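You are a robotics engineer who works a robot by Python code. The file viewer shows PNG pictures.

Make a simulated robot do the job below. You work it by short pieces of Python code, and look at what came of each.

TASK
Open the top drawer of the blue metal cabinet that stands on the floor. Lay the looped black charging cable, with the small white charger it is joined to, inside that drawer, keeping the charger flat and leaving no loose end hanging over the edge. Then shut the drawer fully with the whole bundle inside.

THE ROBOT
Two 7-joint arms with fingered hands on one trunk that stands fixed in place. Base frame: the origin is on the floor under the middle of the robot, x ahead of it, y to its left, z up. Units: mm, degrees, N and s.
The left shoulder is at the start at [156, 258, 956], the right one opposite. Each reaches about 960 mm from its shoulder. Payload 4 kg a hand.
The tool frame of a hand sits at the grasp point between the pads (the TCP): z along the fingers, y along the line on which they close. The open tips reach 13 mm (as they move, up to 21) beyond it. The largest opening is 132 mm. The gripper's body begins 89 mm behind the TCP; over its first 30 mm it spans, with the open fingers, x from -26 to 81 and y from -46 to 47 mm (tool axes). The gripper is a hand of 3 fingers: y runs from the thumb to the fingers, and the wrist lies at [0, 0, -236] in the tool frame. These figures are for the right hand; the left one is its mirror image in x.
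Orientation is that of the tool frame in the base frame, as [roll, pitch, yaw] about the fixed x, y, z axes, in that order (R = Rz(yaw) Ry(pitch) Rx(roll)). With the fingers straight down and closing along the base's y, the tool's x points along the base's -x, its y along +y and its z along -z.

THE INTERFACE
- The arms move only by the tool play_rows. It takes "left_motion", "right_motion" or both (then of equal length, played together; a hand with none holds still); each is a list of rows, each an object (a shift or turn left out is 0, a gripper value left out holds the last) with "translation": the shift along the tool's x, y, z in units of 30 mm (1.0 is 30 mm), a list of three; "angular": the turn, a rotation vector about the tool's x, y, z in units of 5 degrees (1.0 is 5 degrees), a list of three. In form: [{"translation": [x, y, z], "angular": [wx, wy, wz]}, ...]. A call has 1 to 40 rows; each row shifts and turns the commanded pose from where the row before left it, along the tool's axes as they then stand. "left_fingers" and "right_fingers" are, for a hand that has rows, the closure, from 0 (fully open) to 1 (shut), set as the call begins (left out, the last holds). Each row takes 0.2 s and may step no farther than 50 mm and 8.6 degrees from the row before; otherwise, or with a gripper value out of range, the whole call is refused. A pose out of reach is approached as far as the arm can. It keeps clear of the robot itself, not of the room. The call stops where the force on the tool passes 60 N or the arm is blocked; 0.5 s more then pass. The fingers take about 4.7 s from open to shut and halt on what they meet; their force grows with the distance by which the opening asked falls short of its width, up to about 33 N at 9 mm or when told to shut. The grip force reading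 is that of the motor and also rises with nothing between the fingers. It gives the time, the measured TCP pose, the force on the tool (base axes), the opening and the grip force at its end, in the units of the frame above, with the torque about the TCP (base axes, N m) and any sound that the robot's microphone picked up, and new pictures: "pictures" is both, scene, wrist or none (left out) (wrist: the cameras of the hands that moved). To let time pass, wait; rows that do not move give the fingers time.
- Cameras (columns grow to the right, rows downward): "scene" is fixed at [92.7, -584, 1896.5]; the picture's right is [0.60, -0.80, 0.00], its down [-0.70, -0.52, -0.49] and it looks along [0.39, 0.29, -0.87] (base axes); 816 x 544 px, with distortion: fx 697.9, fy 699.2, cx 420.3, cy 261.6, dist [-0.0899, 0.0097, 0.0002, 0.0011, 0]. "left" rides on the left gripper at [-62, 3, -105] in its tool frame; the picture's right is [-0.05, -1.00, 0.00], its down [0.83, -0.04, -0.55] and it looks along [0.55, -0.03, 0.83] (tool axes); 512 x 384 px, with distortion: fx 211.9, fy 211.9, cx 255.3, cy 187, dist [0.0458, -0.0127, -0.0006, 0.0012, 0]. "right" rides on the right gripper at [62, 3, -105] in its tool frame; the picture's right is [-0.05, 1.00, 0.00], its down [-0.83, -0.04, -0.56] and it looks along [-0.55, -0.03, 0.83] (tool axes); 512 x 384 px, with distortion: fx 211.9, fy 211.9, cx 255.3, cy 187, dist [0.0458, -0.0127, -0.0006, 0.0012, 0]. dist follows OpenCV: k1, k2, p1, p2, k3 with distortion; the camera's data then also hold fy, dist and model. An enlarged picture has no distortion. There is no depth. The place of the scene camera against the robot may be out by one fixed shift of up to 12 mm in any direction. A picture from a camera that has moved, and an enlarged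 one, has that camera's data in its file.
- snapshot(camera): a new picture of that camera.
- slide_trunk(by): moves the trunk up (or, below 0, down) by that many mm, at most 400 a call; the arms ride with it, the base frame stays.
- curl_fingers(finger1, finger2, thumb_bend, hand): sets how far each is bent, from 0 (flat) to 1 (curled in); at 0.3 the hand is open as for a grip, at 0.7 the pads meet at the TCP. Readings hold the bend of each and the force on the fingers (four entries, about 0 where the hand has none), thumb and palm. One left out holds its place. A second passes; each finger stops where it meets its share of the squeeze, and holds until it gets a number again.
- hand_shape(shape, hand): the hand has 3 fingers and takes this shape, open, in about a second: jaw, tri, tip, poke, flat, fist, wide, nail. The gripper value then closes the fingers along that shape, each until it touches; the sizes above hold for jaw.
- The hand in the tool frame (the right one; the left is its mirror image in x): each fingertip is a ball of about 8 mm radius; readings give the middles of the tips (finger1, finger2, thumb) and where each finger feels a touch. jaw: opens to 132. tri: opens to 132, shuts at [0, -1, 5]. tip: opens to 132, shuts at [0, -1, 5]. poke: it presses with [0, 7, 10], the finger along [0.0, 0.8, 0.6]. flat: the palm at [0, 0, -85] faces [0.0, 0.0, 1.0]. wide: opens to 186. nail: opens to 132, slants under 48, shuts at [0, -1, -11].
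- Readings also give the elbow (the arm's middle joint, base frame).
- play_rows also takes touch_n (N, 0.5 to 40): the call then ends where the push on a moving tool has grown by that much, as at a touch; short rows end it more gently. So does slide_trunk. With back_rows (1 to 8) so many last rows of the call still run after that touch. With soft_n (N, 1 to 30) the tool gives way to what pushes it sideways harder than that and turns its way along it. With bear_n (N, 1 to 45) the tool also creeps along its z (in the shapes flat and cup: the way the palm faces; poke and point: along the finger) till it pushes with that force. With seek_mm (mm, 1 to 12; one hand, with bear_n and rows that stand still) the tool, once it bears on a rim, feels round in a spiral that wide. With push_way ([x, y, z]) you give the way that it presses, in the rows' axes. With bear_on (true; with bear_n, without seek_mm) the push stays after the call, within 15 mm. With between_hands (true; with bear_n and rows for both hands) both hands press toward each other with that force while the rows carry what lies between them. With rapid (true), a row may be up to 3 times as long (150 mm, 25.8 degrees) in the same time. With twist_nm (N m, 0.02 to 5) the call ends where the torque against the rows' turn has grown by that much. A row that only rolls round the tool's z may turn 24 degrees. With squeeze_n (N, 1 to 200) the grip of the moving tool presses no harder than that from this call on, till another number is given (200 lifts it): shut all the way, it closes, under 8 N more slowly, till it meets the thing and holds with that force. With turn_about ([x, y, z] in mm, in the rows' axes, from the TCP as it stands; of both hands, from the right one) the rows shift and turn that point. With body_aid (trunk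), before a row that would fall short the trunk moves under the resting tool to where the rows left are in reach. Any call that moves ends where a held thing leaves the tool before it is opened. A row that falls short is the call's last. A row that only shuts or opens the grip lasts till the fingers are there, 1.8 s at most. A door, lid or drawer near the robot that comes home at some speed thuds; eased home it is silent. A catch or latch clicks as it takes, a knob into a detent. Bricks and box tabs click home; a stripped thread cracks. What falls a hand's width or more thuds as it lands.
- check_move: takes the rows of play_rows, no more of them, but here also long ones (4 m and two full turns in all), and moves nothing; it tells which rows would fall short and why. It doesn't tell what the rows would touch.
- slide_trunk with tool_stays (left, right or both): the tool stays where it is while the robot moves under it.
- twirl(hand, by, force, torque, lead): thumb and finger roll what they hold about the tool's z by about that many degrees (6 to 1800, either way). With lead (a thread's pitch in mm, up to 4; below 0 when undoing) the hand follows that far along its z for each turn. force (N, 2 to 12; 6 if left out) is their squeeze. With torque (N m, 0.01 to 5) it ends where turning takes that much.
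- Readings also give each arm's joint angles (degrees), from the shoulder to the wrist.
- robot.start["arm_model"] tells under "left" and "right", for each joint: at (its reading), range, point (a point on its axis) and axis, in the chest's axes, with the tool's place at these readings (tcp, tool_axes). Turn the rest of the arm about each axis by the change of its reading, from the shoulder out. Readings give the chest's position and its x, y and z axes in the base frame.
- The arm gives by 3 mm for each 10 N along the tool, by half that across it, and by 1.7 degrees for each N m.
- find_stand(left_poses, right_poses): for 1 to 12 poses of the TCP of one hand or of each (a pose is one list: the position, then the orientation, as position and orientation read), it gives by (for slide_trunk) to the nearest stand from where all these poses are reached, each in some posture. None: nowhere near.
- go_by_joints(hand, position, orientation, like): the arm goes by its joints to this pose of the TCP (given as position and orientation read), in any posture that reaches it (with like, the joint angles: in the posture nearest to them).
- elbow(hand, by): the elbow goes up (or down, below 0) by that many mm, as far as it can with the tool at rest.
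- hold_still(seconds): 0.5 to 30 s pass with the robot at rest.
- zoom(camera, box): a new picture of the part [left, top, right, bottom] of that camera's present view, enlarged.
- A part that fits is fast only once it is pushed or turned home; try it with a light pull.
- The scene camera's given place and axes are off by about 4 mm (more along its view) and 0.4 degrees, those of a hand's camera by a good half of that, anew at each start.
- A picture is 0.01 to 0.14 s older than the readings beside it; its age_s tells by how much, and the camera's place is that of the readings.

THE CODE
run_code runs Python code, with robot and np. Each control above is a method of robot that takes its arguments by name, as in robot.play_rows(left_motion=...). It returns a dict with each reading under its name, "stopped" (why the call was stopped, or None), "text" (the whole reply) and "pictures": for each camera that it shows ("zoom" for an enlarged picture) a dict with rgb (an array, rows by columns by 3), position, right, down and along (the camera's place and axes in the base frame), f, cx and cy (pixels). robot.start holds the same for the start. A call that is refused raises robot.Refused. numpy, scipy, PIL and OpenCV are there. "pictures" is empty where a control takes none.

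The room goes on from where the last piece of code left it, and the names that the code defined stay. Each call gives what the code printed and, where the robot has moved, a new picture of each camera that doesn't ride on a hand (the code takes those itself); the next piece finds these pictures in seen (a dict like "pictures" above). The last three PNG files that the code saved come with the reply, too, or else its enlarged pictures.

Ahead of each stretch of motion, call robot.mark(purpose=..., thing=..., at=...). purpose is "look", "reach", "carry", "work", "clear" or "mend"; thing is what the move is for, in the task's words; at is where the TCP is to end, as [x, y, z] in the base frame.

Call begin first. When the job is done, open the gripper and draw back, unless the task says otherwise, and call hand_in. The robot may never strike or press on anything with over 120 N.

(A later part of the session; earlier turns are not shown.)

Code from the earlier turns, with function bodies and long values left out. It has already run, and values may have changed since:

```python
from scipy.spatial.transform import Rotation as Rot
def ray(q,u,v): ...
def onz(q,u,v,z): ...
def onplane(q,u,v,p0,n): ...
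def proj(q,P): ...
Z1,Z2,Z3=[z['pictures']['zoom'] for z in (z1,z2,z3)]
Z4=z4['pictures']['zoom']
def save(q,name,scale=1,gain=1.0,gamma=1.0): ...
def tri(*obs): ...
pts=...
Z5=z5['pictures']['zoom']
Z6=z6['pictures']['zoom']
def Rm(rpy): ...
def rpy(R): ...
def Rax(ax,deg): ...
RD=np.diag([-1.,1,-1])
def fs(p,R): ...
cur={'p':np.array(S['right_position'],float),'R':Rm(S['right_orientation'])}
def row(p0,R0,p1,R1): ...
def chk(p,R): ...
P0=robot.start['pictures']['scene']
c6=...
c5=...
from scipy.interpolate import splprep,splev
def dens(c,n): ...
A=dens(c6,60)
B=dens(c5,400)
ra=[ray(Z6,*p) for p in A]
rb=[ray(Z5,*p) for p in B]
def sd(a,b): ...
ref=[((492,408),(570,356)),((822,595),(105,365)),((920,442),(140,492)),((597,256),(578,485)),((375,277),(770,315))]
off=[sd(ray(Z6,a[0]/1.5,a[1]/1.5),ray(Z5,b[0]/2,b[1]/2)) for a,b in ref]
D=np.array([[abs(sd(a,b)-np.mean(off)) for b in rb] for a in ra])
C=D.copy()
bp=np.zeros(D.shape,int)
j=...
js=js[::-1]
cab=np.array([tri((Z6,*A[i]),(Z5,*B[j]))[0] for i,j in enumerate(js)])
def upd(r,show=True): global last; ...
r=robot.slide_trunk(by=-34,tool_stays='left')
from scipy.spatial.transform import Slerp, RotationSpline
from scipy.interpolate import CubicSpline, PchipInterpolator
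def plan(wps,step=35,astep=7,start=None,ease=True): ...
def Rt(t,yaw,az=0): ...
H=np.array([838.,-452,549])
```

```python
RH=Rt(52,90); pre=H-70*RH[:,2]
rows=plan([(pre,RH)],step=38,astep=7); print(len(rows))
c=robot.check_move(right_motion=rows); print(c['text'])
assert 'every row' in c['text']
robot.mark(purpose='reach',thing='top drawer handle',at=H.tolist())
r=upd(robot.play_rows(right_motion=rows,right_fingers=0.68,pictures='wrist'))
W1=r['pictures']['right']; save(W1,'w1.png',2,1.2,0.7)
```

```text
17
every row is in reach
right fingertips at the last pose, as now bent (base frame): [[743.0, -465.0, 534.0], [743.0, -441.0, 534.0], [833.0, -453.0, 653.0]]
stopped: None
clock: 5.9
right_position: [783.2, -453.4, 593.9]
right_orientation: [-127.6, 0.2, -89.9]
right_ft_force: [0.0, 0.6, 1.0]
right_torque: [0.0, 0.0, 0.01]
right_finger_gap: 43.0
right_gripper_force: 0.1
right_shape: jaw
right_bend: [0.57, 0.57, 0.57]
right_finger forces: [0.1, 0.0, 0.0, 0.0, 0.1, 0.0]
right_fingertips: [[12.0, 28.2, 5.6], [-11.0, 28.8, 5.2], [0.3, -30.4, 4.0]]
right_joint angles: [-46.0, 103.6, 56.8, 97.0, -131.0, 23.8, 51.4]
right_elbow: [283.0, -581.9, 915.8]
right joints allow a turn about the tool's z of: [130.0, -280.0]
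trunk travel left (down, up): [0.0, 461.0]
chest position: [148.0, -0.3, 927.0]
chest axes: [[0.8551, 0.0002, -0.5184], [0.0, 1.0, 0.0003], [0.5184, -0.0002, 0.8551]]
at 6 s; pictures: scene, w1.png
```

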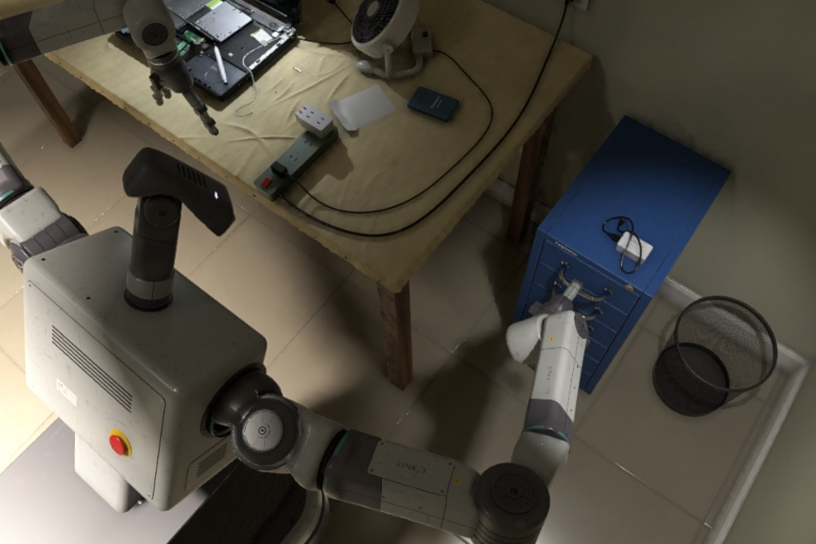

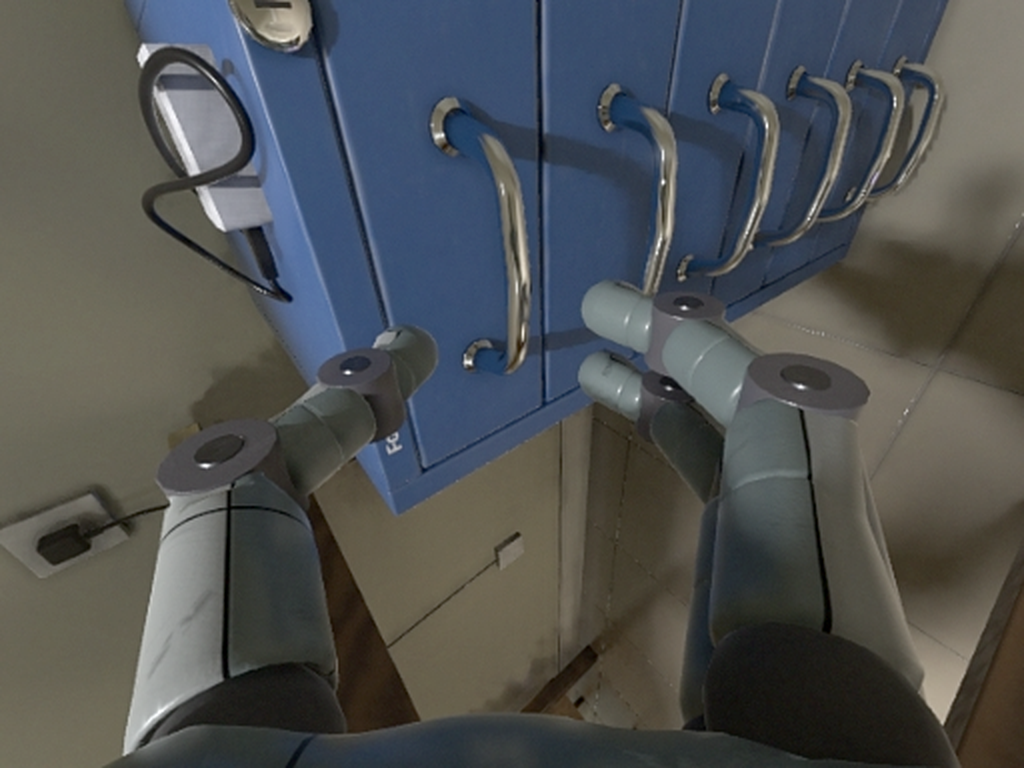

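```python
w={'footL':(474,356),'footR':(449,127),'TL':(396,514),'dr TL':(423,470),'dr BL':(544,405),'handle mid':(517,245),'ch bot front L':(272,222)}
for k,v in w.items(): print(k,*tri(*pts[k],(W1,v[0]/2,v[1]/2)), *tri(pts[k][1],(W1,v[0]/2,v[1]/2)))
print(proj(W1,H)*2)
tips=lambda r=None:(cur['p']+np.array((r or last)['right_fingertips'])@cur['R'].T)
print(proj(W1,tips())*2)
z7=robot.zoom(camera='right', box=[40,10,180,160]); Z7=z7['pictures']['zoom']; save(Z7,'z7.png',2,1.2,0.7)
z8=robot.zoom(camera='scene', box=[500,250,630,380]); Z8=z8['pictures']['zoom']; save(Z8,'z8.png',1.5,1.2,0.7)
print(proj(Z8,tips())*1.5)
```

```text
footL [ 874.9 -396.9  553.6] [2.3, 1.7, 0.7] [ 876.4 -395.1  552.6] [0.1, 0.1]
footR [ 876.8 -506.6  551. ] [3.0, 1.3, 1.7] [ 873.7 -505.1  552.9] [0.1, 0.1]
TL [ 877.5 -312.5  617.9] [1.6, 1.1, 0.7] [ 877.9 -311.2  617.6] [0.2, 0.2]
dr TL [ 877.3 -335.9  596.9] [2.7, 1.4, 1.8] [ 877.  -334.3  596.5] [0.8, 0.8]
dr BL [ 875.5 -337.   504. ] [3.7, 2.2, 1.9] [ 875.4 -334.9  503.1] [0.7, 0.7]
handle mid [ 846.4 -454.1  540.9] [3.8, 5.6, 6.3] [ 873.7 -450.   524. ] [2.8, 2.8]
ch bot front L [ 934.6 -472.2  618.6] [3.7, 1.8, 1.9] [ 932.6 -470.5  619.1] [0.2, 0.2]
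[[516.73262722 273.8500452 ]]
[[610.40088888 306.87963807]
 [606.71765665 375.65065824]
 [409.86182407 355.06033704]]
[[623.7290855  391.25881191]
 [563.86951664 356.15049871]
 [673.41753808 236.0256654 ]]
at 6 s; pictures: z7.png, z8.png
```

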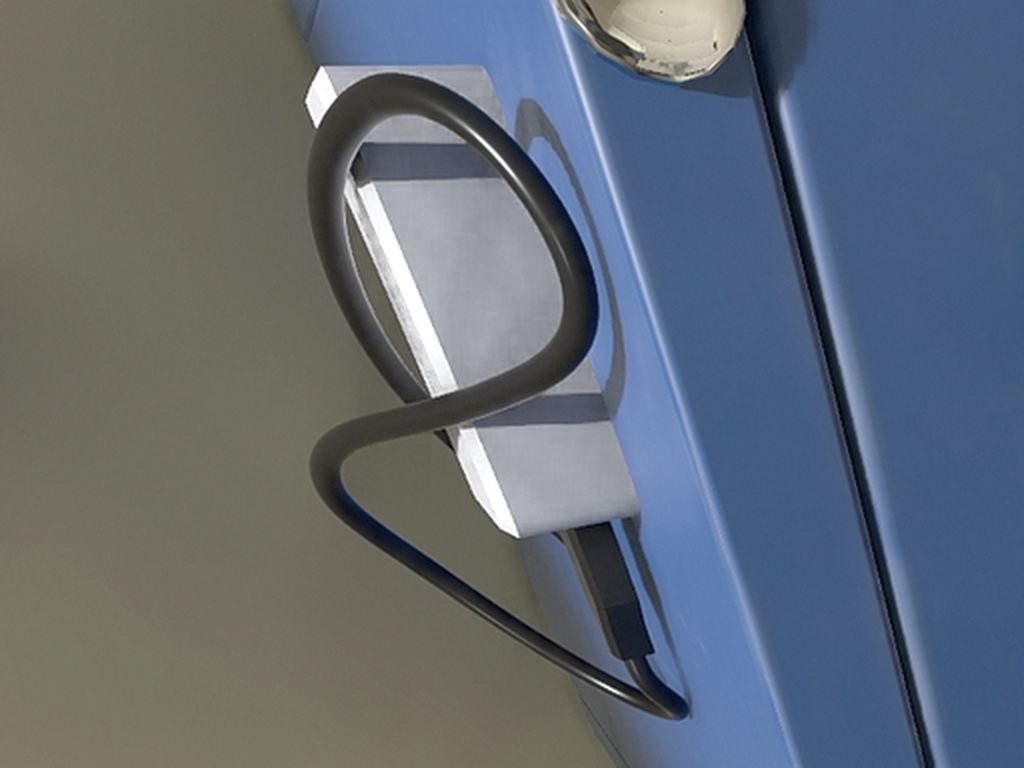

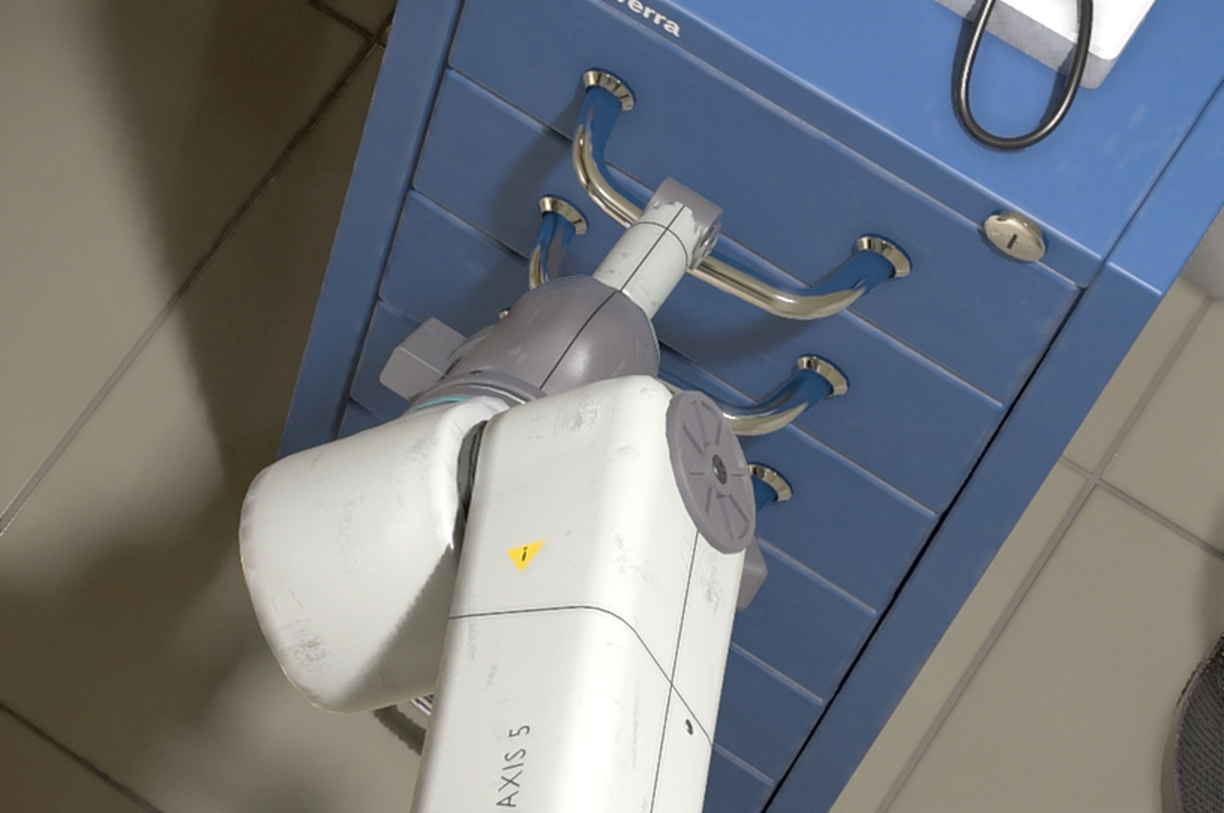

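```python
H=np.array([833.5,-451,552]); G=H+6*RH[:,2]
robot.mark(purpose='reach',thing='top drawer handle',at=G.tolist())
r=upd(robot.play_rows(right_motion=plan([(G,RH)],step=16)),False); print(r['stopped'],r['right_position'],r['right_ft_force'])
if r['stopped'] is None and np.linalg.norm(r['right_ft_force'])<4:
    r=upd(robot.play_rows(right_motion=[{}],right_fingers=1.0,squeeze_n=25,pictures='wrist'))
    W2=r['pictures']['right']; save(W2,'w2.png',2,1.2,0.7)
```

```text
None [838.3, -450.9, 549.9] [-0.4, 0.3, 0.5]
stopped: None
clock: 10.1
right_position: [839.8, -451.5, 548.6]
right_orientation: [-128.1, -0.2, -89.8]
right_ft_force: [3.8, 0.7, 0.0]
right_mean force: [0.09, -0.14, -0.17]
right_torque: [0.01, 0.01, 0.03]
right_finger_gap: 0.2
right_gripper_force: 25.2
right_shape: jaw
right_bend: [0.71, 0.71, 0.7]
right_finger forces: [4.7, 5.2, 0.0, 0.1, 8.2, 0.0]
right_fingertips: [[11.1, 4.7, 4.9], [-12.1, 5.3, 4.5], [-0.1, -6.6, 3.1]]
right_touch: [[12.1, 3.5, -1.0], [-10.8, 4.9, -2.3], [-0.4, -4.3, -3.6]]
right_joint angles: [-52.1, 117.4, 54.9, 82.0, -132.3, 17.0, 59.1]
right_elbow: [357.9, -546.7, 914.4]
right joints allow a turn about the tool's z of: [120.0, -280.0]
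trunk travel left (down, up): [0.0, 461.0]
chest position: [147.5, -1.6, 929.1]
chest axes: [[0.8561, 0.0004, -0.5169], [-0.0002, 1.0, 0.0005], [0.5169, -0.0003, 0.8561]]
at 10 s; pictures: scene, w2.png
```

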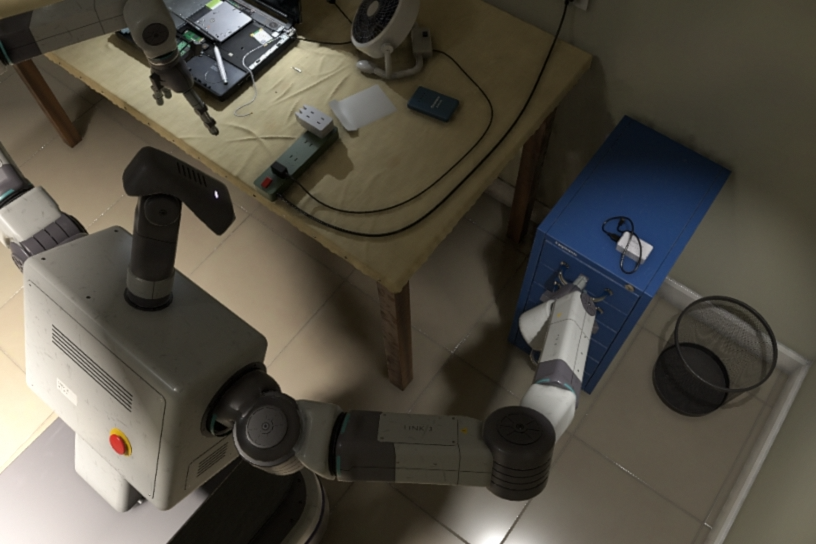

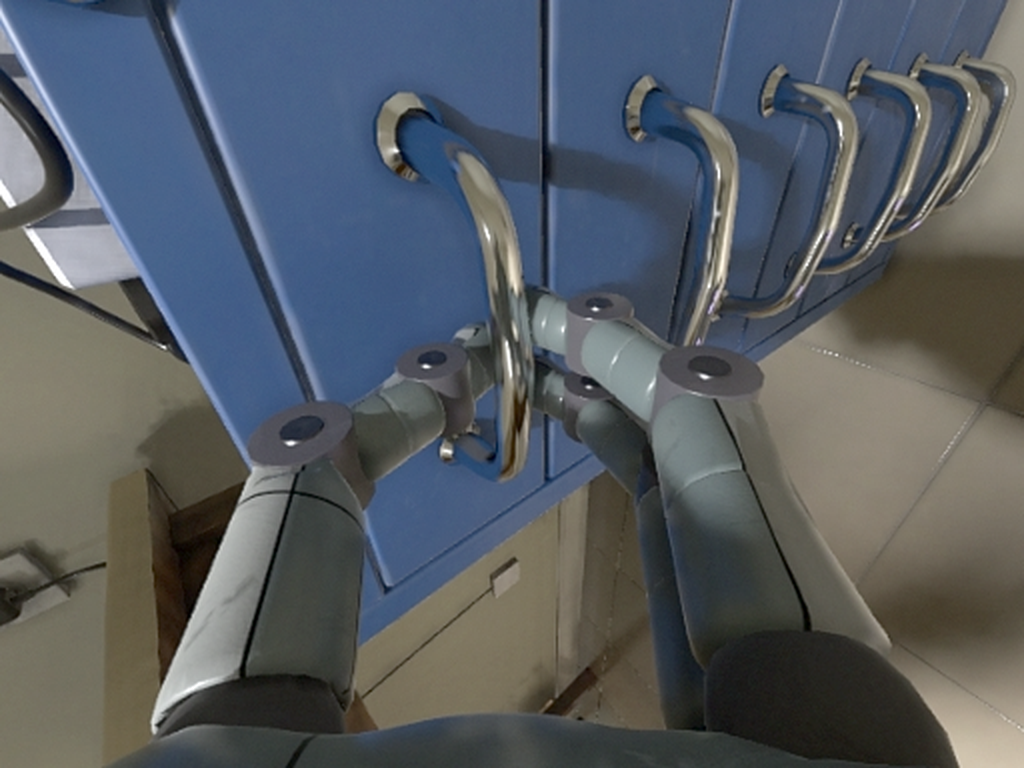

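```python
G0=cur['p'].copy(); G1=G0-[230,0,0]
robot.mark(purpose='work',thing='top drawer',at=G1.tolist())
r=upd(robot.play_rows(right_motion=plan([(G0-[18,0,0],RH)],step=4.5,ease=False),touch_n=35),False)
print(r['stopped'],r['right_position'],r['right_ft_force'],r['right_finger forces'],r['right_finger_gap'])
if r['stopped'] is None and sum(r['right_finger forces'])>5:
    r=upd(robot.play_rows(right_motion=plan([(G1,RH)],step=16),soft_n=10,pictures='wrist'))
    W3=r['pictures']['right']; save(W3,'w3.png',2,1.2,0.7)
else: print(r['text'])
```

```text
None [822.0, -450.8, 547.9] [3.5, 0.2, 0.1] [0.0, 0.0, 0.0, 0.1, 15.2, 0.1] 0.2
stopped: None
clock: 15.1
right_position: [609.7, -451.3, 547.0]
right_orientation: [-127.8, 0.1, -90.6]
right_ft_force: [3.1, -2.7, -0.3]
right_torque: [0.0, -0.05, 0.0]
right_finger_gap: 0.2
right_gripper_force: 25.5
right_shape: jaw
right_bend: [0.73, 0.72, 0.74]
right_finger forces: [0.0, 0.0, 0.0, 0.0, 16.0, 0.0]
right_fingertips: [[11.6, 1.6, 4.1], [-11.9, 1.3, 3.6], [1.1, -1.9, 1.3]]
right_touch: [-, -, [0.6, -0.4, -1.4]]
right_joint angles: [-52.6, 77.1, 56.1, 123.6, -155.4, 26.8, 60.9]
right_elbow: [127.7, -596.3, 887.1]
right joints allow a turn about the tool's z of: [210.0, -240.0]
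trunk travel left (down, up): [0.0, 461.0]
chest position: [146.8, -2.1, 929.1]
chest axes: [[0.8567, 0.0004, -0.5158], [0.0001, 1.0, 0.001], [0.5158, -0.0009, 0.8567]]
at 15 s; pictures: scene, w3.png
```

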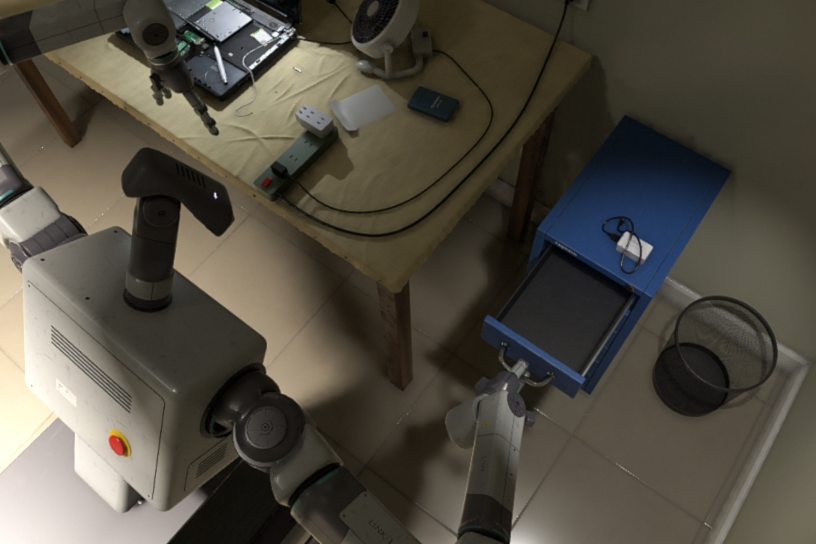

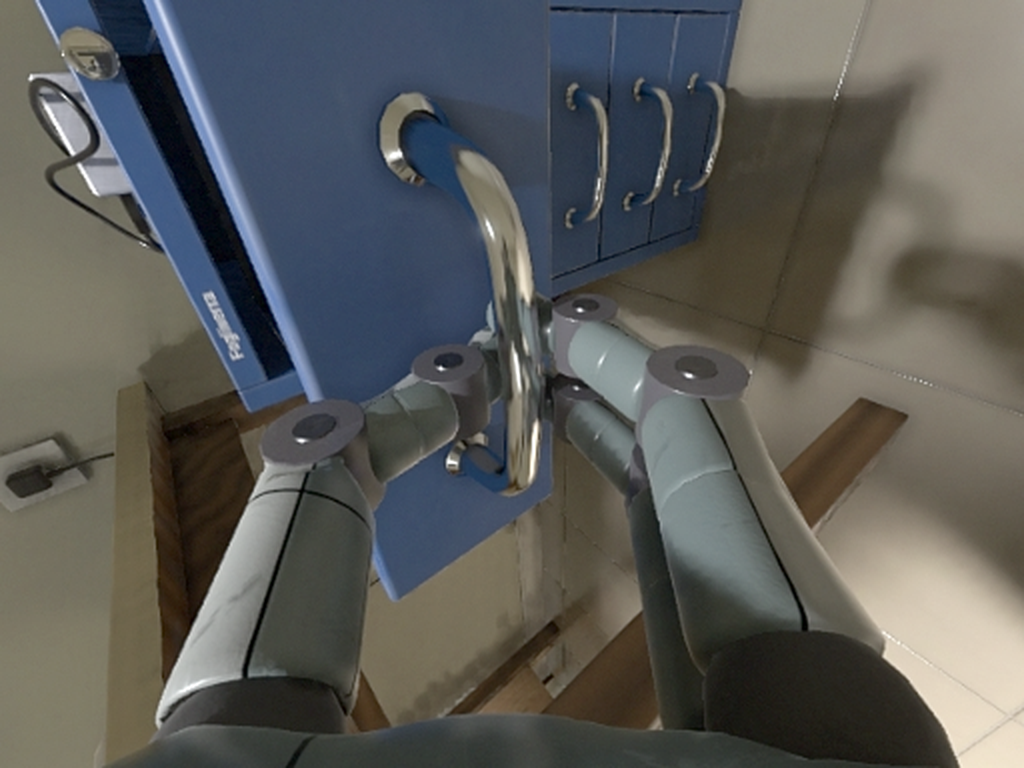

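```python
z9=robot.zoom(camera='scene', box=[470,200,680,410]); Z9=z9['pictures']['zoom']; save(Z9,'z9.png',1.5,1.5,0.6)
z10=robot.zoom(camera='right', box=[0,25,110,135]); Z10=z10['pictures']['zoom']; save(Z10,'z10.png',2,1.2,0.7)
```

```text
at 15 s; pictures: z9.png, z10.png
```

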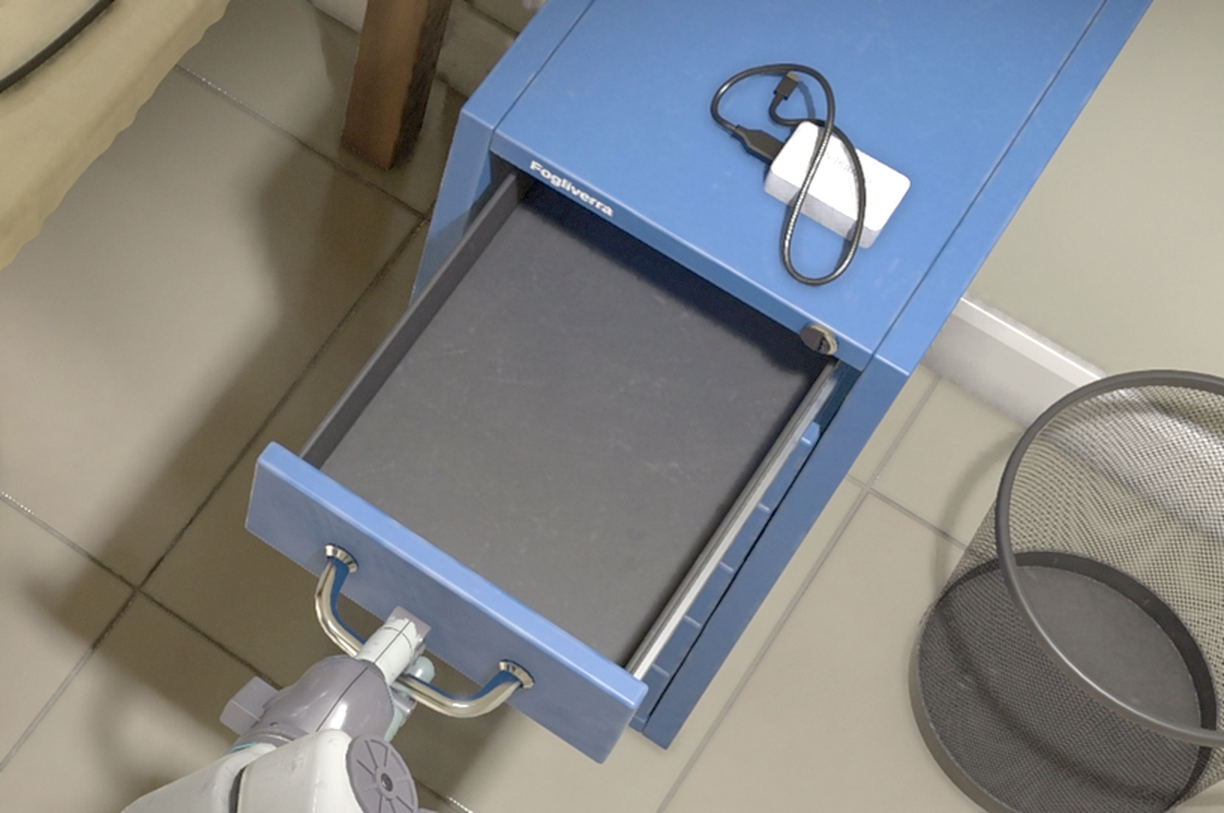

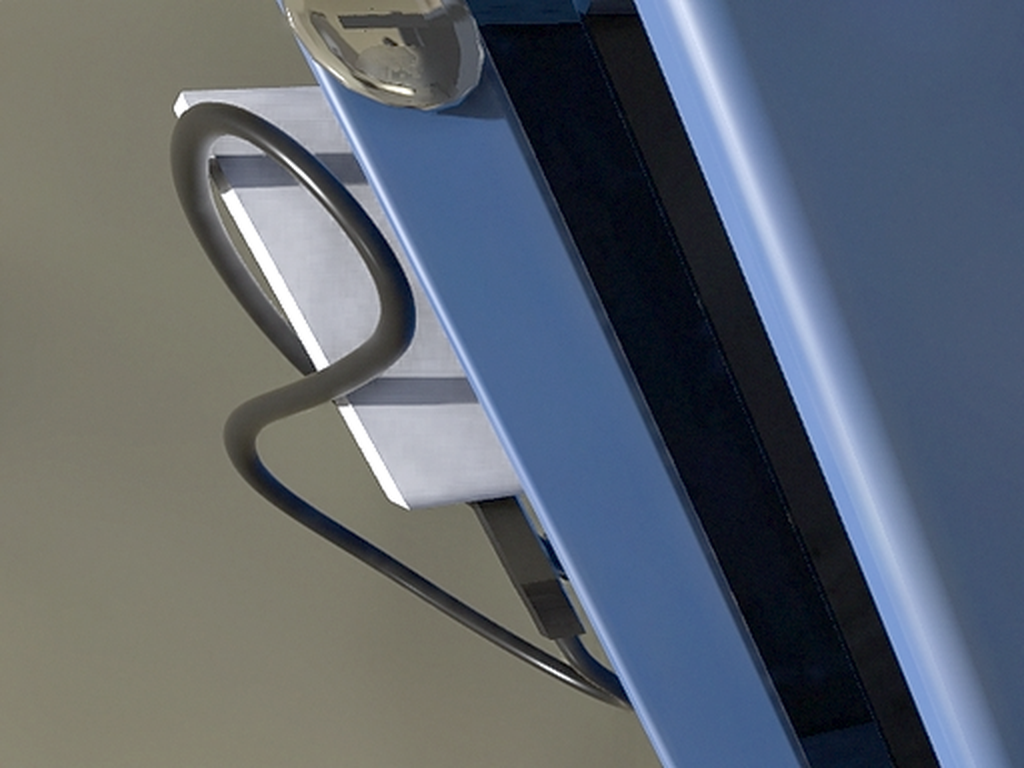

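```python
f=lambda u,v,z: np.round(onz(Z9,u/1.5,v/1.5,z),1)
print('front top',f(257,460,595),f(273,442,595),f(648,687,595),f(636,708,595))
print('opening',f(491,152,595),f(862,372,595))
for z in (560,570,580,590): print(z,f(517,178,z),f(305,458,z),f(830,362,z),f(625,667,z))
for z in (505,515,525,535): print(z,f(528,197,z),f(320,468,z))
# charger corners from hand camera views
print('top front L',tri((Z5,570/2,358/2),(Z7,517/2,537/2),(Z10,408/2,507/2)), tri((Z5,570/2,358/2),(Z7,517/2,537/2),(Z10,408/2,507/2),(Z6,492/1.5,410/1.5)))
print('top front R',tri((Z5,106/2,364/2),(Z7,322/2,66/2),(Z10,182/2,92/2)), tri((Z5,106/2,364/2),(Z7,322/2,66/2),(Z10,182/2,92/2),(Z6,822/1.5,595/1.5)))
print('bot front L',tri((Z5,562/2,200/2),(Z7,640/2,516/2),(Z6,466/1.5,467/1.5)))
print('plug end',tri((Z5,770/2,313/2),(Z7,636/2,657/2),(Z10,566/2,637/2)),tri((Z5,770/2,313/2),(Z7,636/2,657/2),(Z10,566/2,637/2),(Z6,375/1.5,283/1.5)))
for nm,p in dict(bot=(640,516),top=(517,537),top2=(503,528)).items(): print(nm,onplane(Z7,p[0]/2,p[1]/2,np.array([937.,0,0]),np.array([1.,0,0])))
for nm,p in dict(pbot=(610,522),ptop=(570,529)).items(): print(nm,onplane(Z7,p[0]/2,p[1]/2,np.array([947.,0,0]),np.array([1.,0,0])))
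g=lambda u,v,z: np.round(onz(Z6,u/1.5,v/1.5,z),1)
print([g(*p,637) for p in [(487,410),(824,600),(923,440),(594,253)]])
print([g(*p,630) for p in [(497,378),(535,325),(420,335),(458,282)]])
```

```text
front top [ 641.8 -338.2  595. ] [ 655.6 -339.2  595. ] [ 655.7 -569.5  595. ] [ 642.4 -570.2  595. ]
opening [ 879.8 -337.7  595. ] [ 881.  -572.7  595. ]
560 [ 895.  -352.4  560. ] [ 673.2 -352.1  560. ] [ 897.1 -555.1  560. ] [ 673.2 -553.9  560. ]
570 [ 888.9 -354.2  570. ] [ 668.9 -353.8  570. ] [ 891.1 -555.3  570. ] [ 668.9 -554.1  570. ]
580 [ 882.9 -355.9  580. ] [ 664.5 -355.6  580. ] [ 885.1 -555.5  580. ] [ 664.6 -554.3  580. ]
590 [ 876.9 -357.6  590. ] [ 660.2 -357.3  590. ] [ 879.1 -555.8  590. ] [ 660.2 -554.5  590. ]
505 [ 920.6 -355.1  505. ] [ 697.  -352.8  505. ]
515 [ 914.6 -356.8  515. ] [ 692.6 -354.5  515. ]
525 [ 908.7 -358.4  525. ] [ 688.3 -356.2  525. ]
535 [ 902.7 -360.1  535. ] [ 684.  -357.8  535. ]
top front L (array([ 936. , -469.9,  638.1]), [0.4, 0.6, 0.5]) (array([ 935.1, -471.4,  638.2]), [1.2, 1.6, 1.7, 4.4])
top front R (array([ 935.1, -535.6,  638.1]), [0.6, 0.5, 0.7]) (array([ 936.9, -536.9,  637.8]), [0.6, 1.3, 1.7, 3.2])
bot front L (array([ 934.5, -472.2,  618.6]), [1.3, 2.7, 3.9])
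plug end (array([ 952.3, -440.2,  625.6]), [1.4, 0.6, 0.9]) (array([ 953.7, -441.2,  625.5]), [0.3, 2.0, 2.0, 3.8])
bot [ 937.         -468.97502194  618.3358034 ]
top [ 937.         -469.45754709  638.58626549]
top2 [ 937.         -471.31908238  640.07170619]
pbot [ 947.         -466.91103422  622.19310431]
ptop [ 947.         -467.04935597  629.12785731]
[array([ 935.5, -475. ,  637. ]), array([ 936.5, -540.8,  637. ]), array([ 975.9, -539.6,  637. ]), array([ 975.6, -474.5,  637. ])]
[array([ 947.1, -472.6,  630. ]), array([ 960.9, -472.7,  630. ]), array([ 946.8, -457.2,  630. ]), array([ 960.6, -457.3,  630. ])]
at 15 s; pictures: none, as the robot has not moved
```

```python
def Rg(phi,psi,beta): return Rax([0,0,1],psi)@Rax([1,0,0],-beta)@Rax([0,1,0],-phi)@Rax([0,0,1],180)@RD
def graspfor(R,th=(938.5,-462.0),zlow=617.5+8.5):
    T=np.array([[12,41,5.3],[-11.6,41,4.8],[0.4,-42.3,3.9]])@R.T
    p=np.array([th[0]-T[2,0],th[1]-T[2,1],zlow-T[:,2].min()])
    return p,np.round(p+T,1)
for phi in (26,27,28,29,30):
    R=Rg(phi,10,2); p,T=graspfor(R)
    wps=[(cur['p']-45*RH[:,2],RH),(np.array([600,-460,680.]),Rt(46,115)),(np.array([760,-488,725.]),Rt(37,155)),(p-60*R[:,2],R)]
    rows=plan(wps,step=30,astep=7)
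    print(phi,np.round(p,1),T.tolist(),np.linalg.norm(p-236*R[:,2]-[177.3,-260,910.5]),len(rows))
    print(robot.check_move(right_motion=rows+[row(*wps[-1],p,R)])['text'].split('\n')[0])
```

```text
26 [ 943.8 -503.9  634. ] [[963.8, -541.9, 635.9], [942.8, -546.0, 626.0], [938.5, -462.0, 629.2]] 713.4060716491118 19
every row is in reach
27 [ 943.7 -503.9  634.1] [[963.7, -541.9, 636.3], [942.9, -546.0, 626.0], [938.5, -462.0, 629.3]] 710.4021009945874 19
every row is in reach
28 [ 943.7 -503.9  634.2] [[963.7, -541.9, 636.6], [943.0, -546.0, 626.0], [938.5, -462.0, 629.5]] 707.445154802458 19
every row is in reach
29 [ 943.6 -503.9  634.4] [[963.6, -542.0, 637.0], [943.1, -546.0, 626.0], [938.5, -462.0, 629.7]] 704.5366967803593 19
every row is in reach
30 [ 943.6 -503.9  634.5] [[963.5, -542.0, 637.4], [943.2, -545.9, 626.0], [938.5, -462.0, 629.9]] 701.6781883899412 19
every row is in reach
at 15 s; pictures: scene
```

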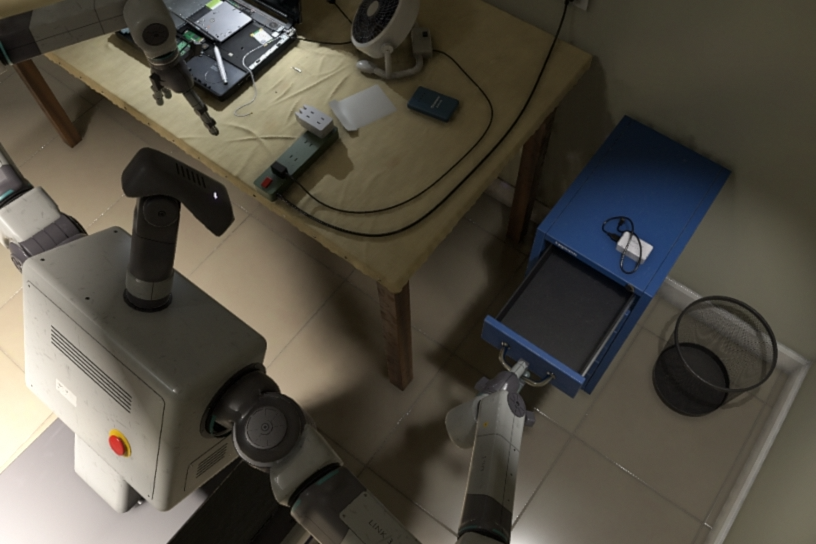

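```python
RG=Rg(28.5,10,2); PG,T=graspfor(RG)
back=cur['p']-45*RH[:,2]
robot.mark(purpose='clear',thing='top drawer handle',at=back.tolist())
r=upd(robot.play_rows(right_motion=[{}],right_fingers=0.78),False); print(r['stopped'],r['right_finger_gap'],r['right_ft_force'],r['clock'])
assert r['right_finger_gap']>20
wps=[(back,RH),(np.array([600,-460,680.]),Rt(46,115)),(np.array([760,-488,725.]),Rt(37,155)),(PG-50*RG[:,2],RG)]
rows=plan(wps,step=30,astep=7)
robot.mark(purpose='reach',thing='white charger with its cable',at=PG.tolist())
r=upd(robot.play_rows(right_motion=rows,right_fingers=1-86/132,pictures='wrist'))
W4=r['pictures']['right']; save(W4,'w4.png',2,1.2,0.7)
```

```text
None 28.0 [-0.2, -1.2, 0.6] 17.4
stopped: None
clock: 21.8
right_position: [917.9, -504.9, 681.2]
right_orientation: [177.7, -28.3, 11.1]
right_ft_force: [-0.5, 0.2, 0.3]
right_torque: [-0.04, 0.01, 0.0]
right_finger_gap: 83.2
right_gripper_force: 0.0
right_shape: jaw
right_bend: [0.44, 0.44, 0.45]
right_finger forces: [0.0, 0.0, 0.0, 0.1, 0.0, 0.0]
right_fingertips: [[11.8, 51.6, 6.9], [-12.6, 51.1, 4.7], [0.4, -51.6, 4.4]]
right_joint angles: [-55.6, 132.5, 74.5, 38.8, -69.2, 56.6, -113.5]
right_elbow: [426.2, -490.7, 915.9]
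right joints allow a turn about the tool's z of: [290.0, -50.0]
trunk travel left (down, up): [-1.0, 460.0]
chest position: [148.3, -0.0, 928.2]
chest axes: [[0.8562, 0.0001, -0.5166], [0.0, 1.0, 0.0002], [0.5166, -0.0002, 0.8562]]
at 22 s; pictures: scene, w4.png
```

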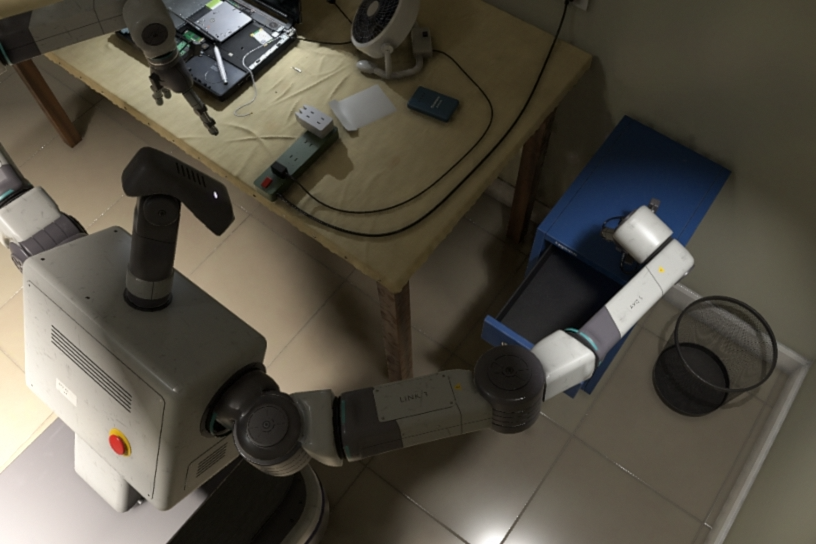

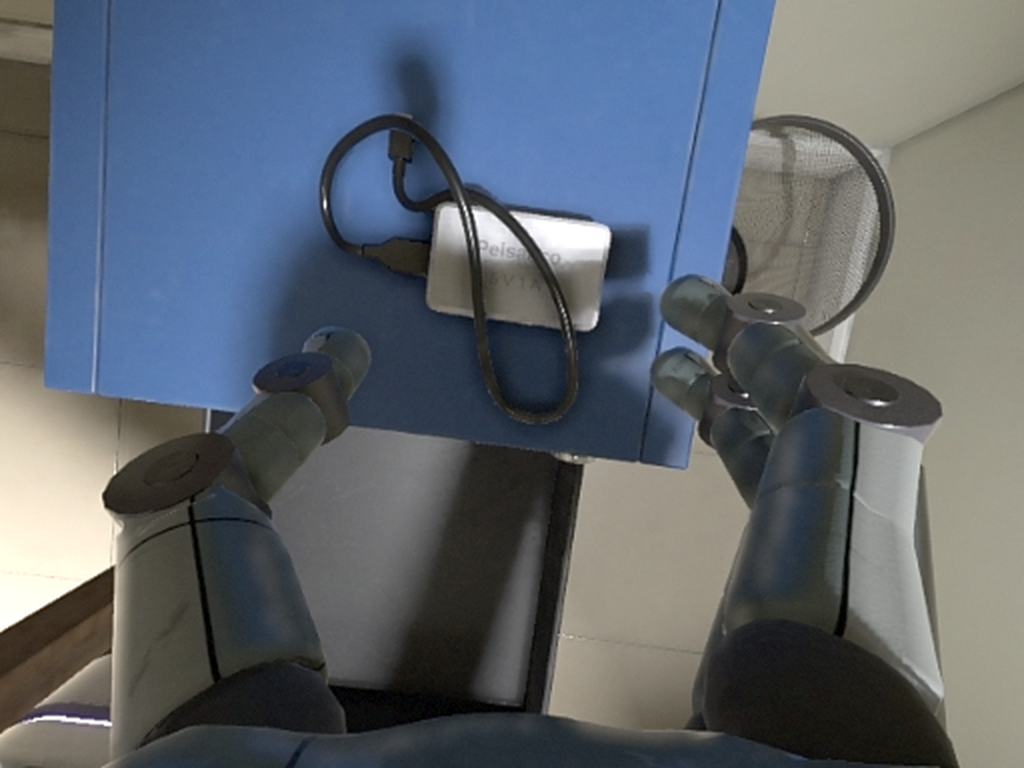

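```python
z11=robot.zoom(camera='right', box=[140,45,380,215]); Z11=z11['pictures']['zoom']; save(Z11,'z11.png',2,1.1,0.7)
print(np.round(tips(),1)); print(proj(Z11,tips())*2)
print(proj(Z11,np.array([[935.5,-470,639],[935.5,-536,639],[974.5,-536,639],[974.5,-470,639]]))*2)
```

```text
[[ 940.3 -553.3  682.5]
 [ 918.1 -557.1  672.9]
 [ 911.4 -453.8  675.7]]
[[885.18685591 459.17469269]
 [854.77255844 625.46843918]
 [115.68707606 577.03767326]]
[[305.27067245 443.75917107]
 [677.18370929 494.40923767]
 [711.35604327 268.60156188]
 [331.20916922 214.84380201]]
at 22 s; pictures: z11.png
```

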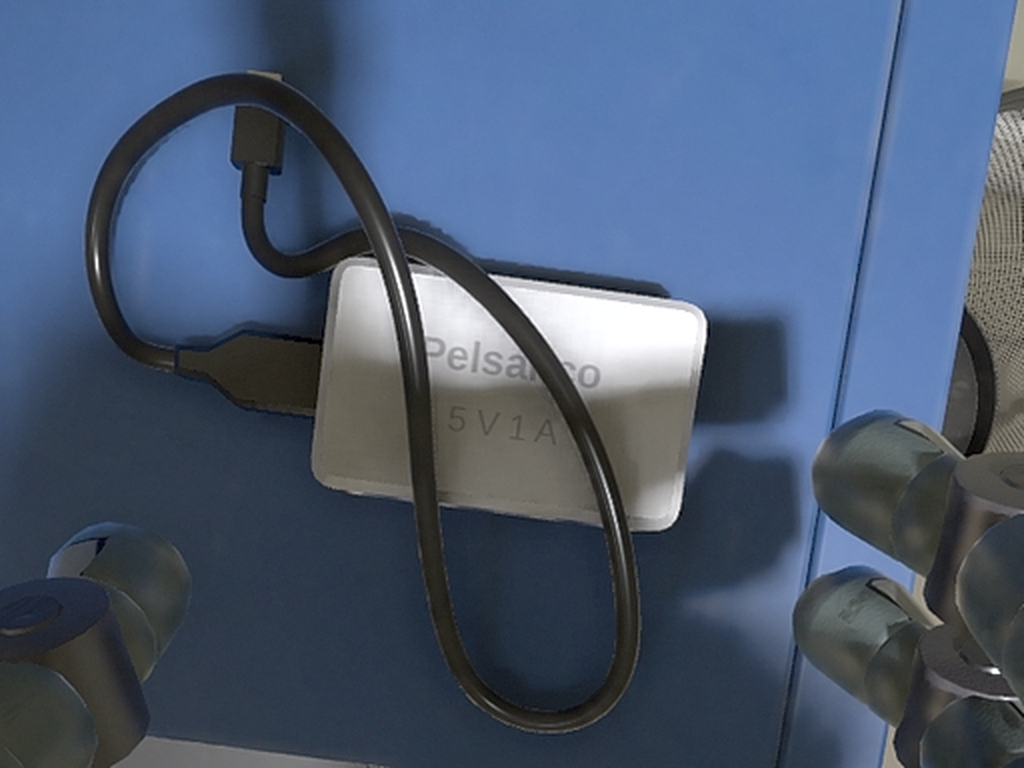

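```python
g=lambda u,v,z: np.round(onz(Z11,u/2,v/2,z),1)
print('charger',[g(*p,638).tolist() for p in [(308,487),(679,536),(711,305),(334,253)]])
print('plug',[g(*p,629).tolist() for p in [(316,416),(238,406),(323,340),(244,331)]])
print('cab corners',onz(W4,45/2,388/2,617.5),onz(W4,687/2,468/2,617.5))
from scipy.optimize import least_squares
obs={
'FL':[(Z5,572/2,358/2),(Z7,517/2,539/2),(Z10,408/2,509/2),(Z6,487/1.5,410/1.5),(Z11,308/2,487/2)],
'FR':[(Z5,104/2,364/2),(Z7,322/2,64/2),(Z10,182/2,91/2),(Z6,824/1.5,600/1.5),(Z11,679/2,536/2)],
'BR':[(Z5,136/2,488/2),(Z6,923/1.5,440/1.5),(Z11,711/2,305/2)],
'BL':[(Z5,580/2,480/2),(Z6,594/1.5,253/1.5),(Z11,334/2,253/2)],
'plug':[(Z5,770/2,313/2),(Z7,636/2,657/2),(Z10,566/2,637/2),(Z6,375/1.5,283/1.5),(Z11,176/2,359/2)],
'TL':[(Z1,228,234),(Z4,931/2,398/2),(W1,396/2,514/2),(W4,45/2,388/2),(W3,248/2,412/2)],
'TR':[(Z3,718,331),(Z4,95/2,417/2),(W4,687/2,468/2)],
'footL':[(Z3,281,170),(Z4,655/2,212/2),(W1,474/2,356/2)],
'footR':[(Z3,497,302),(Z4,352/2,217/2),(W1,449/2,127/2),(W2,406/2,137/2)],
}
def adj(q,x):
    q=dict(q); M=np.array([q['right'],q['down'],q['along']]).T
    k=6 if q['position'][2]>1500 else 0
    q['position']=q['position']+M@x[k+3:k+6]; M=M@Rot.from_rotvec(np.radians(x[k:k+3])).as_matrix()
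    q['right'],q['down'],q['along']=M.T; return q
TP=tips(); tobs=[(880,478),(853,627),(120,590)]
def res(x):
    out=list(x[:3]/0.2)+list(x[3:6]/1.5)+list(x[6:9]/0.3)+list(x[9:12]/7)
    for i,(k,v) in enumerate(obs.items()):
        P=x[12+3*i:15+3*i]
        for q,u,w in v:
            o,d=ray(adj(q,x),u,w); out+=list(np.cross(d,P-o)/0.8)
    for P,(u,w) in zip(TP,tobs):
        o,d=ray(adj(Z11,x),u/2,w/2); out+=list(np.cross(d,P-o)/0.8)
    return np.array(out)
x0=np.r_[np.zeros(12),np.concatenate([tri(*v)[0] for v in obs.values()])]
sol=least_squares(res,x0); XC=sol.x[:12]; print(np.round(XC,2),sol.cost)
for i,k in enumerate(obs): print(k,np.round(sol.x[12+3*i:15+3*i],1))
Za=adj(Z11,XC); g=lambda u,v,z: np.round(onz(Za,u/2,v/2,z),1)
zt=sol.x[14]
print('charger',[g(*p,zt).tolist() for p in [(308,487),(679,536),(711,305),(334,253)]])
print('plug',[g(*p,zt-9).tolist() for p in [(316,416),(238,406),(323,340),(244,331)]])
```

```text
charger [[928.1, -471.1, 638.0], [928.3, -537.6, 638.0], [968.7, -537.1, 638.0], [968.6, -471.0, 638.0]]
plug [[941.5, -469.3, 629.0], [941.4, -454.9, 629.0], [955.4, -469.0, 629.0], [955.0, -454.5, 629.0]]
cab corners [ 874.3684032  -313.47779631  617.5       ] [ 875.05861178 -590.43375932  617.5       ]
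[ 0.02 -0.26 -0.06  1.01 -1.   -1.12  0.05 -0.04  0.12 -0.44  1.22  9.79] 15.259756597937923
FL [ 929.9 -471.7  639.4]
FR [ 930.3 -537.4  639.1]
BR [ 969.5 -536.6  640.1]
BL [ 969.5 -471.5  640. ]
plug [ 950.1 -442.   626.4]
TL [ 875.6 -312.9  618.2]
TR [ 876.4 -590.5  618.3]
footL [ 873.8 -396.9  553.2]
footR [ 872.2 -506.4  553.2]
charger [[929.3, -471.3, 639.4], [929.5, -537.6, 639.4], [969.8, -537.1, 639.4], [969.7, -471.1, 639.4]]
plug [[942.7, -469.4, 630.4], [942.6, -454.9, 630.4], [956.5, -469.1, 630.4], [956.2, -454.6, 630.4]]
at 22 s; pictures: none, as the robot has not moved
```

```python
RG=Rg(27,10,1.5); PG,T=graspfor(RG,th=(933.8,-463.4),zlow=627.0); print(PG,T)
rows=plan([(PG,RG)],step=5,ease=False)
print(robot.check_move(right_motion=rows)['text'])
robot.mark(purpose='reach',thing='white charger with its cable',at=PG.tolist())
r=upd(robot.play_rows(right_motion=rows,touch_n=3,pictures='wrist'))
print(np.round(tips(),1))
z12=robot.zoom(camera='right', box=[130,45,390,235]); Z12=z12['pictures']['zoom']; save(Z12,'z12.png',2,1.2,0.6)
```

```text
[ 939.0331786  -505.32753711  635.46659604] [[ 959.  -543.4  637.3]
 [ 938.2 -547.4  627. ]
 [ 933.8 -463.4  631.1]]
every row is in reach
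right fingertips at the last pose, as now bent (base frame): [[961.0, -553.0, 637.0], [940.0, -557.0, 627.0], [932.0, -453.0, 630.0]]
stopped: stopped in row 11 (right hand): the force on the tool changed by as much as was asked; the commanded pose now lies on the row's line, as far along as the tool got
clock: 24.8
right_position: [940.0, -505.1, 639.3]
right_orientation: [177.9, -27.2, 11.2]
right_ft_force: [-0.5, 0.5, 1.8]
right_torque: [-0.09, 0.02, 0.03]
right_finger_gap: 86.9
right_gripper_force: 0.0
right_shape: jaw
right_bend: [0.44, 0.44, 0.44]
right_finger forces: [0.0, 1.7, 0.0, 0.0, 0.0, 0.0]
right_fingertips: [[11.8, 51.6, 6.9], [-12.1, 52.1, 4.6], [0.4, -51.6, 4.4]]
right_touch: [-, [-16.4, 54.4, 13.3], -]
right_joint angles: [-62.2, 141.9, 75.2, 22.3, -62.8, 56.6, -121.8]
right_elbow: [459.8, -441.7, 886.4]
right joints allow a turn about the tool's z of: [290.0, -50.0]
trunk travel left (down, up): [-1.0, 460.0]
chest position: [148.3, 0.3, 928.1]
chest axes: [[0.8562, 0.0, -0.5166], [0.0, 1.0, -0.0001], [0.5166, 0.0001, 0.8562]]
stopped in row 11 (right hand): the force on the tool changed by as much as was asked; the commanded pose now lies on the row's line, as far along as the tool got
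[[ 962.6 -553.4  640.2]
 [ 940.8 -558.2  631.4]
 [ 933.2 -454.   633.9]]
at 25 s; pictures: scene, z12.png
```

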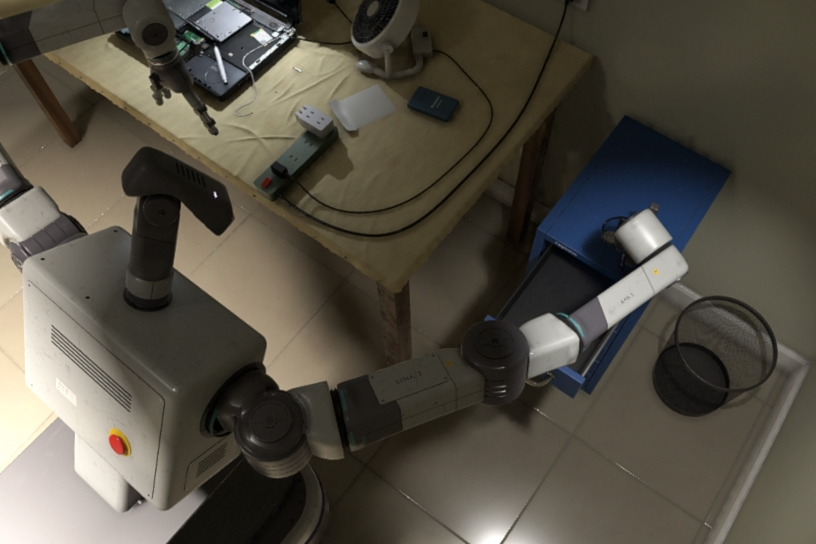

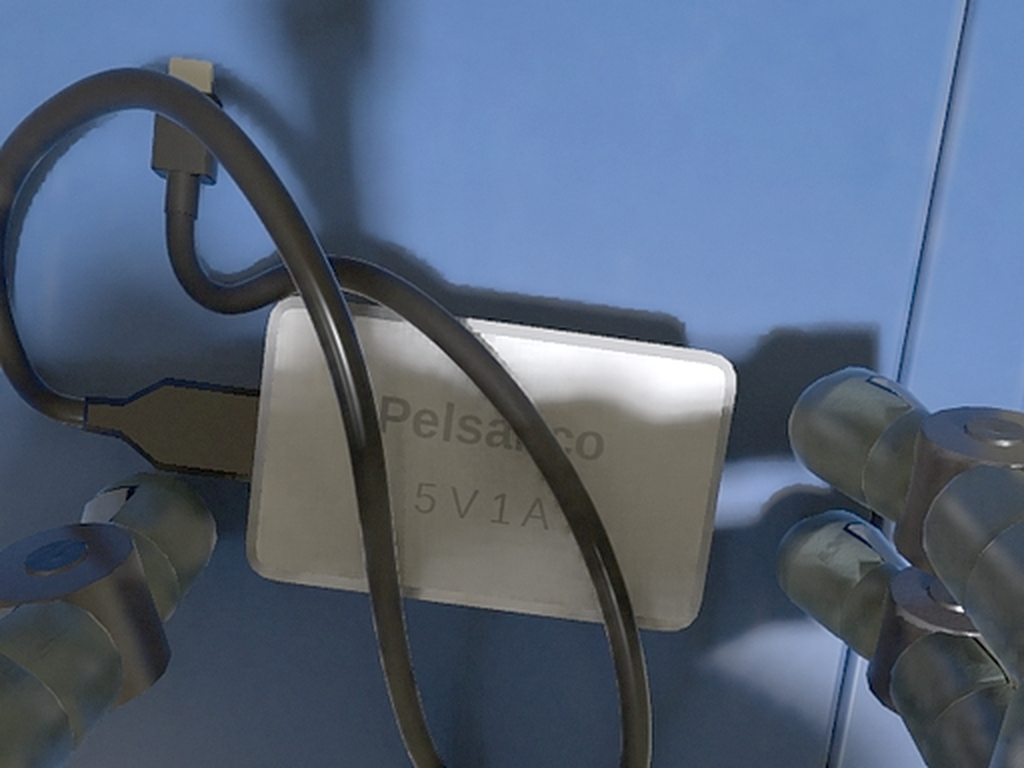

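```python
r=upd(robot.play_rows(right_motion=[{}],right_fingers=1.0,squeeze_n=10))
print(np.round(tips(),1))
z13=robot.zoom(camera='right', box=[110,45,390,255]); Z13=z13['pictures']['zoom']; save(Z13,'z13.png',2,1.2,0.6)
```

```text
stopped: None
clock: 28.4
right_position: [940.3, -505.8, 639.3]
right_orientation: [177.8, -27.2, 11.2]
right_ft_force: [0.0, -1.3, 3.4]
right_mean force: [0.26, -1.29, 3.07]
right_torque: [-0.18, 0.02, 0.02]
right_finger_gap: 62.4
right_gripper_force: 10.1
right_shape: jaw
right_bend: [0.51, 0.53, 0.5]
right_finger forces: [6.4, 5.7, 0.0, 0.0, 8.7, 0.0]
right_fingertips: [[11.8, 38.6, 5.0], [-12.3, 37.0, 4.4], [0.2, -42.8, 4.1]]
right_touch: [[12.3, 34.3, 4.3], [-14.5, 34.9, 11.3], [-0.9, -35.5, 4.8]]
right_joint angles: [-62.2, 141.8, 75.1, 22.4, -62.9, 56.5, -121.8]
right_elbow: [459.8, -441.7, 886.4]
right joints allow a turn about the tool's z of: [290.0, -50.0]
trunk travel left (down, up): [-1.0, 460.0]
chest position: [148.1, 0.3, 928.2]
chest axes: [[0.8563, -0.0001, -0.5164], [0.0, 1.0, -0.0001], [0.5164, 0.0001, 0.8563]]
[[ 959.7 -541.5  641.6]
 [ 938.1 -544.1  631. ]
 [ 934.8 -463.5  634.3]]
at 28 s; pictures: scene, z13.png
```

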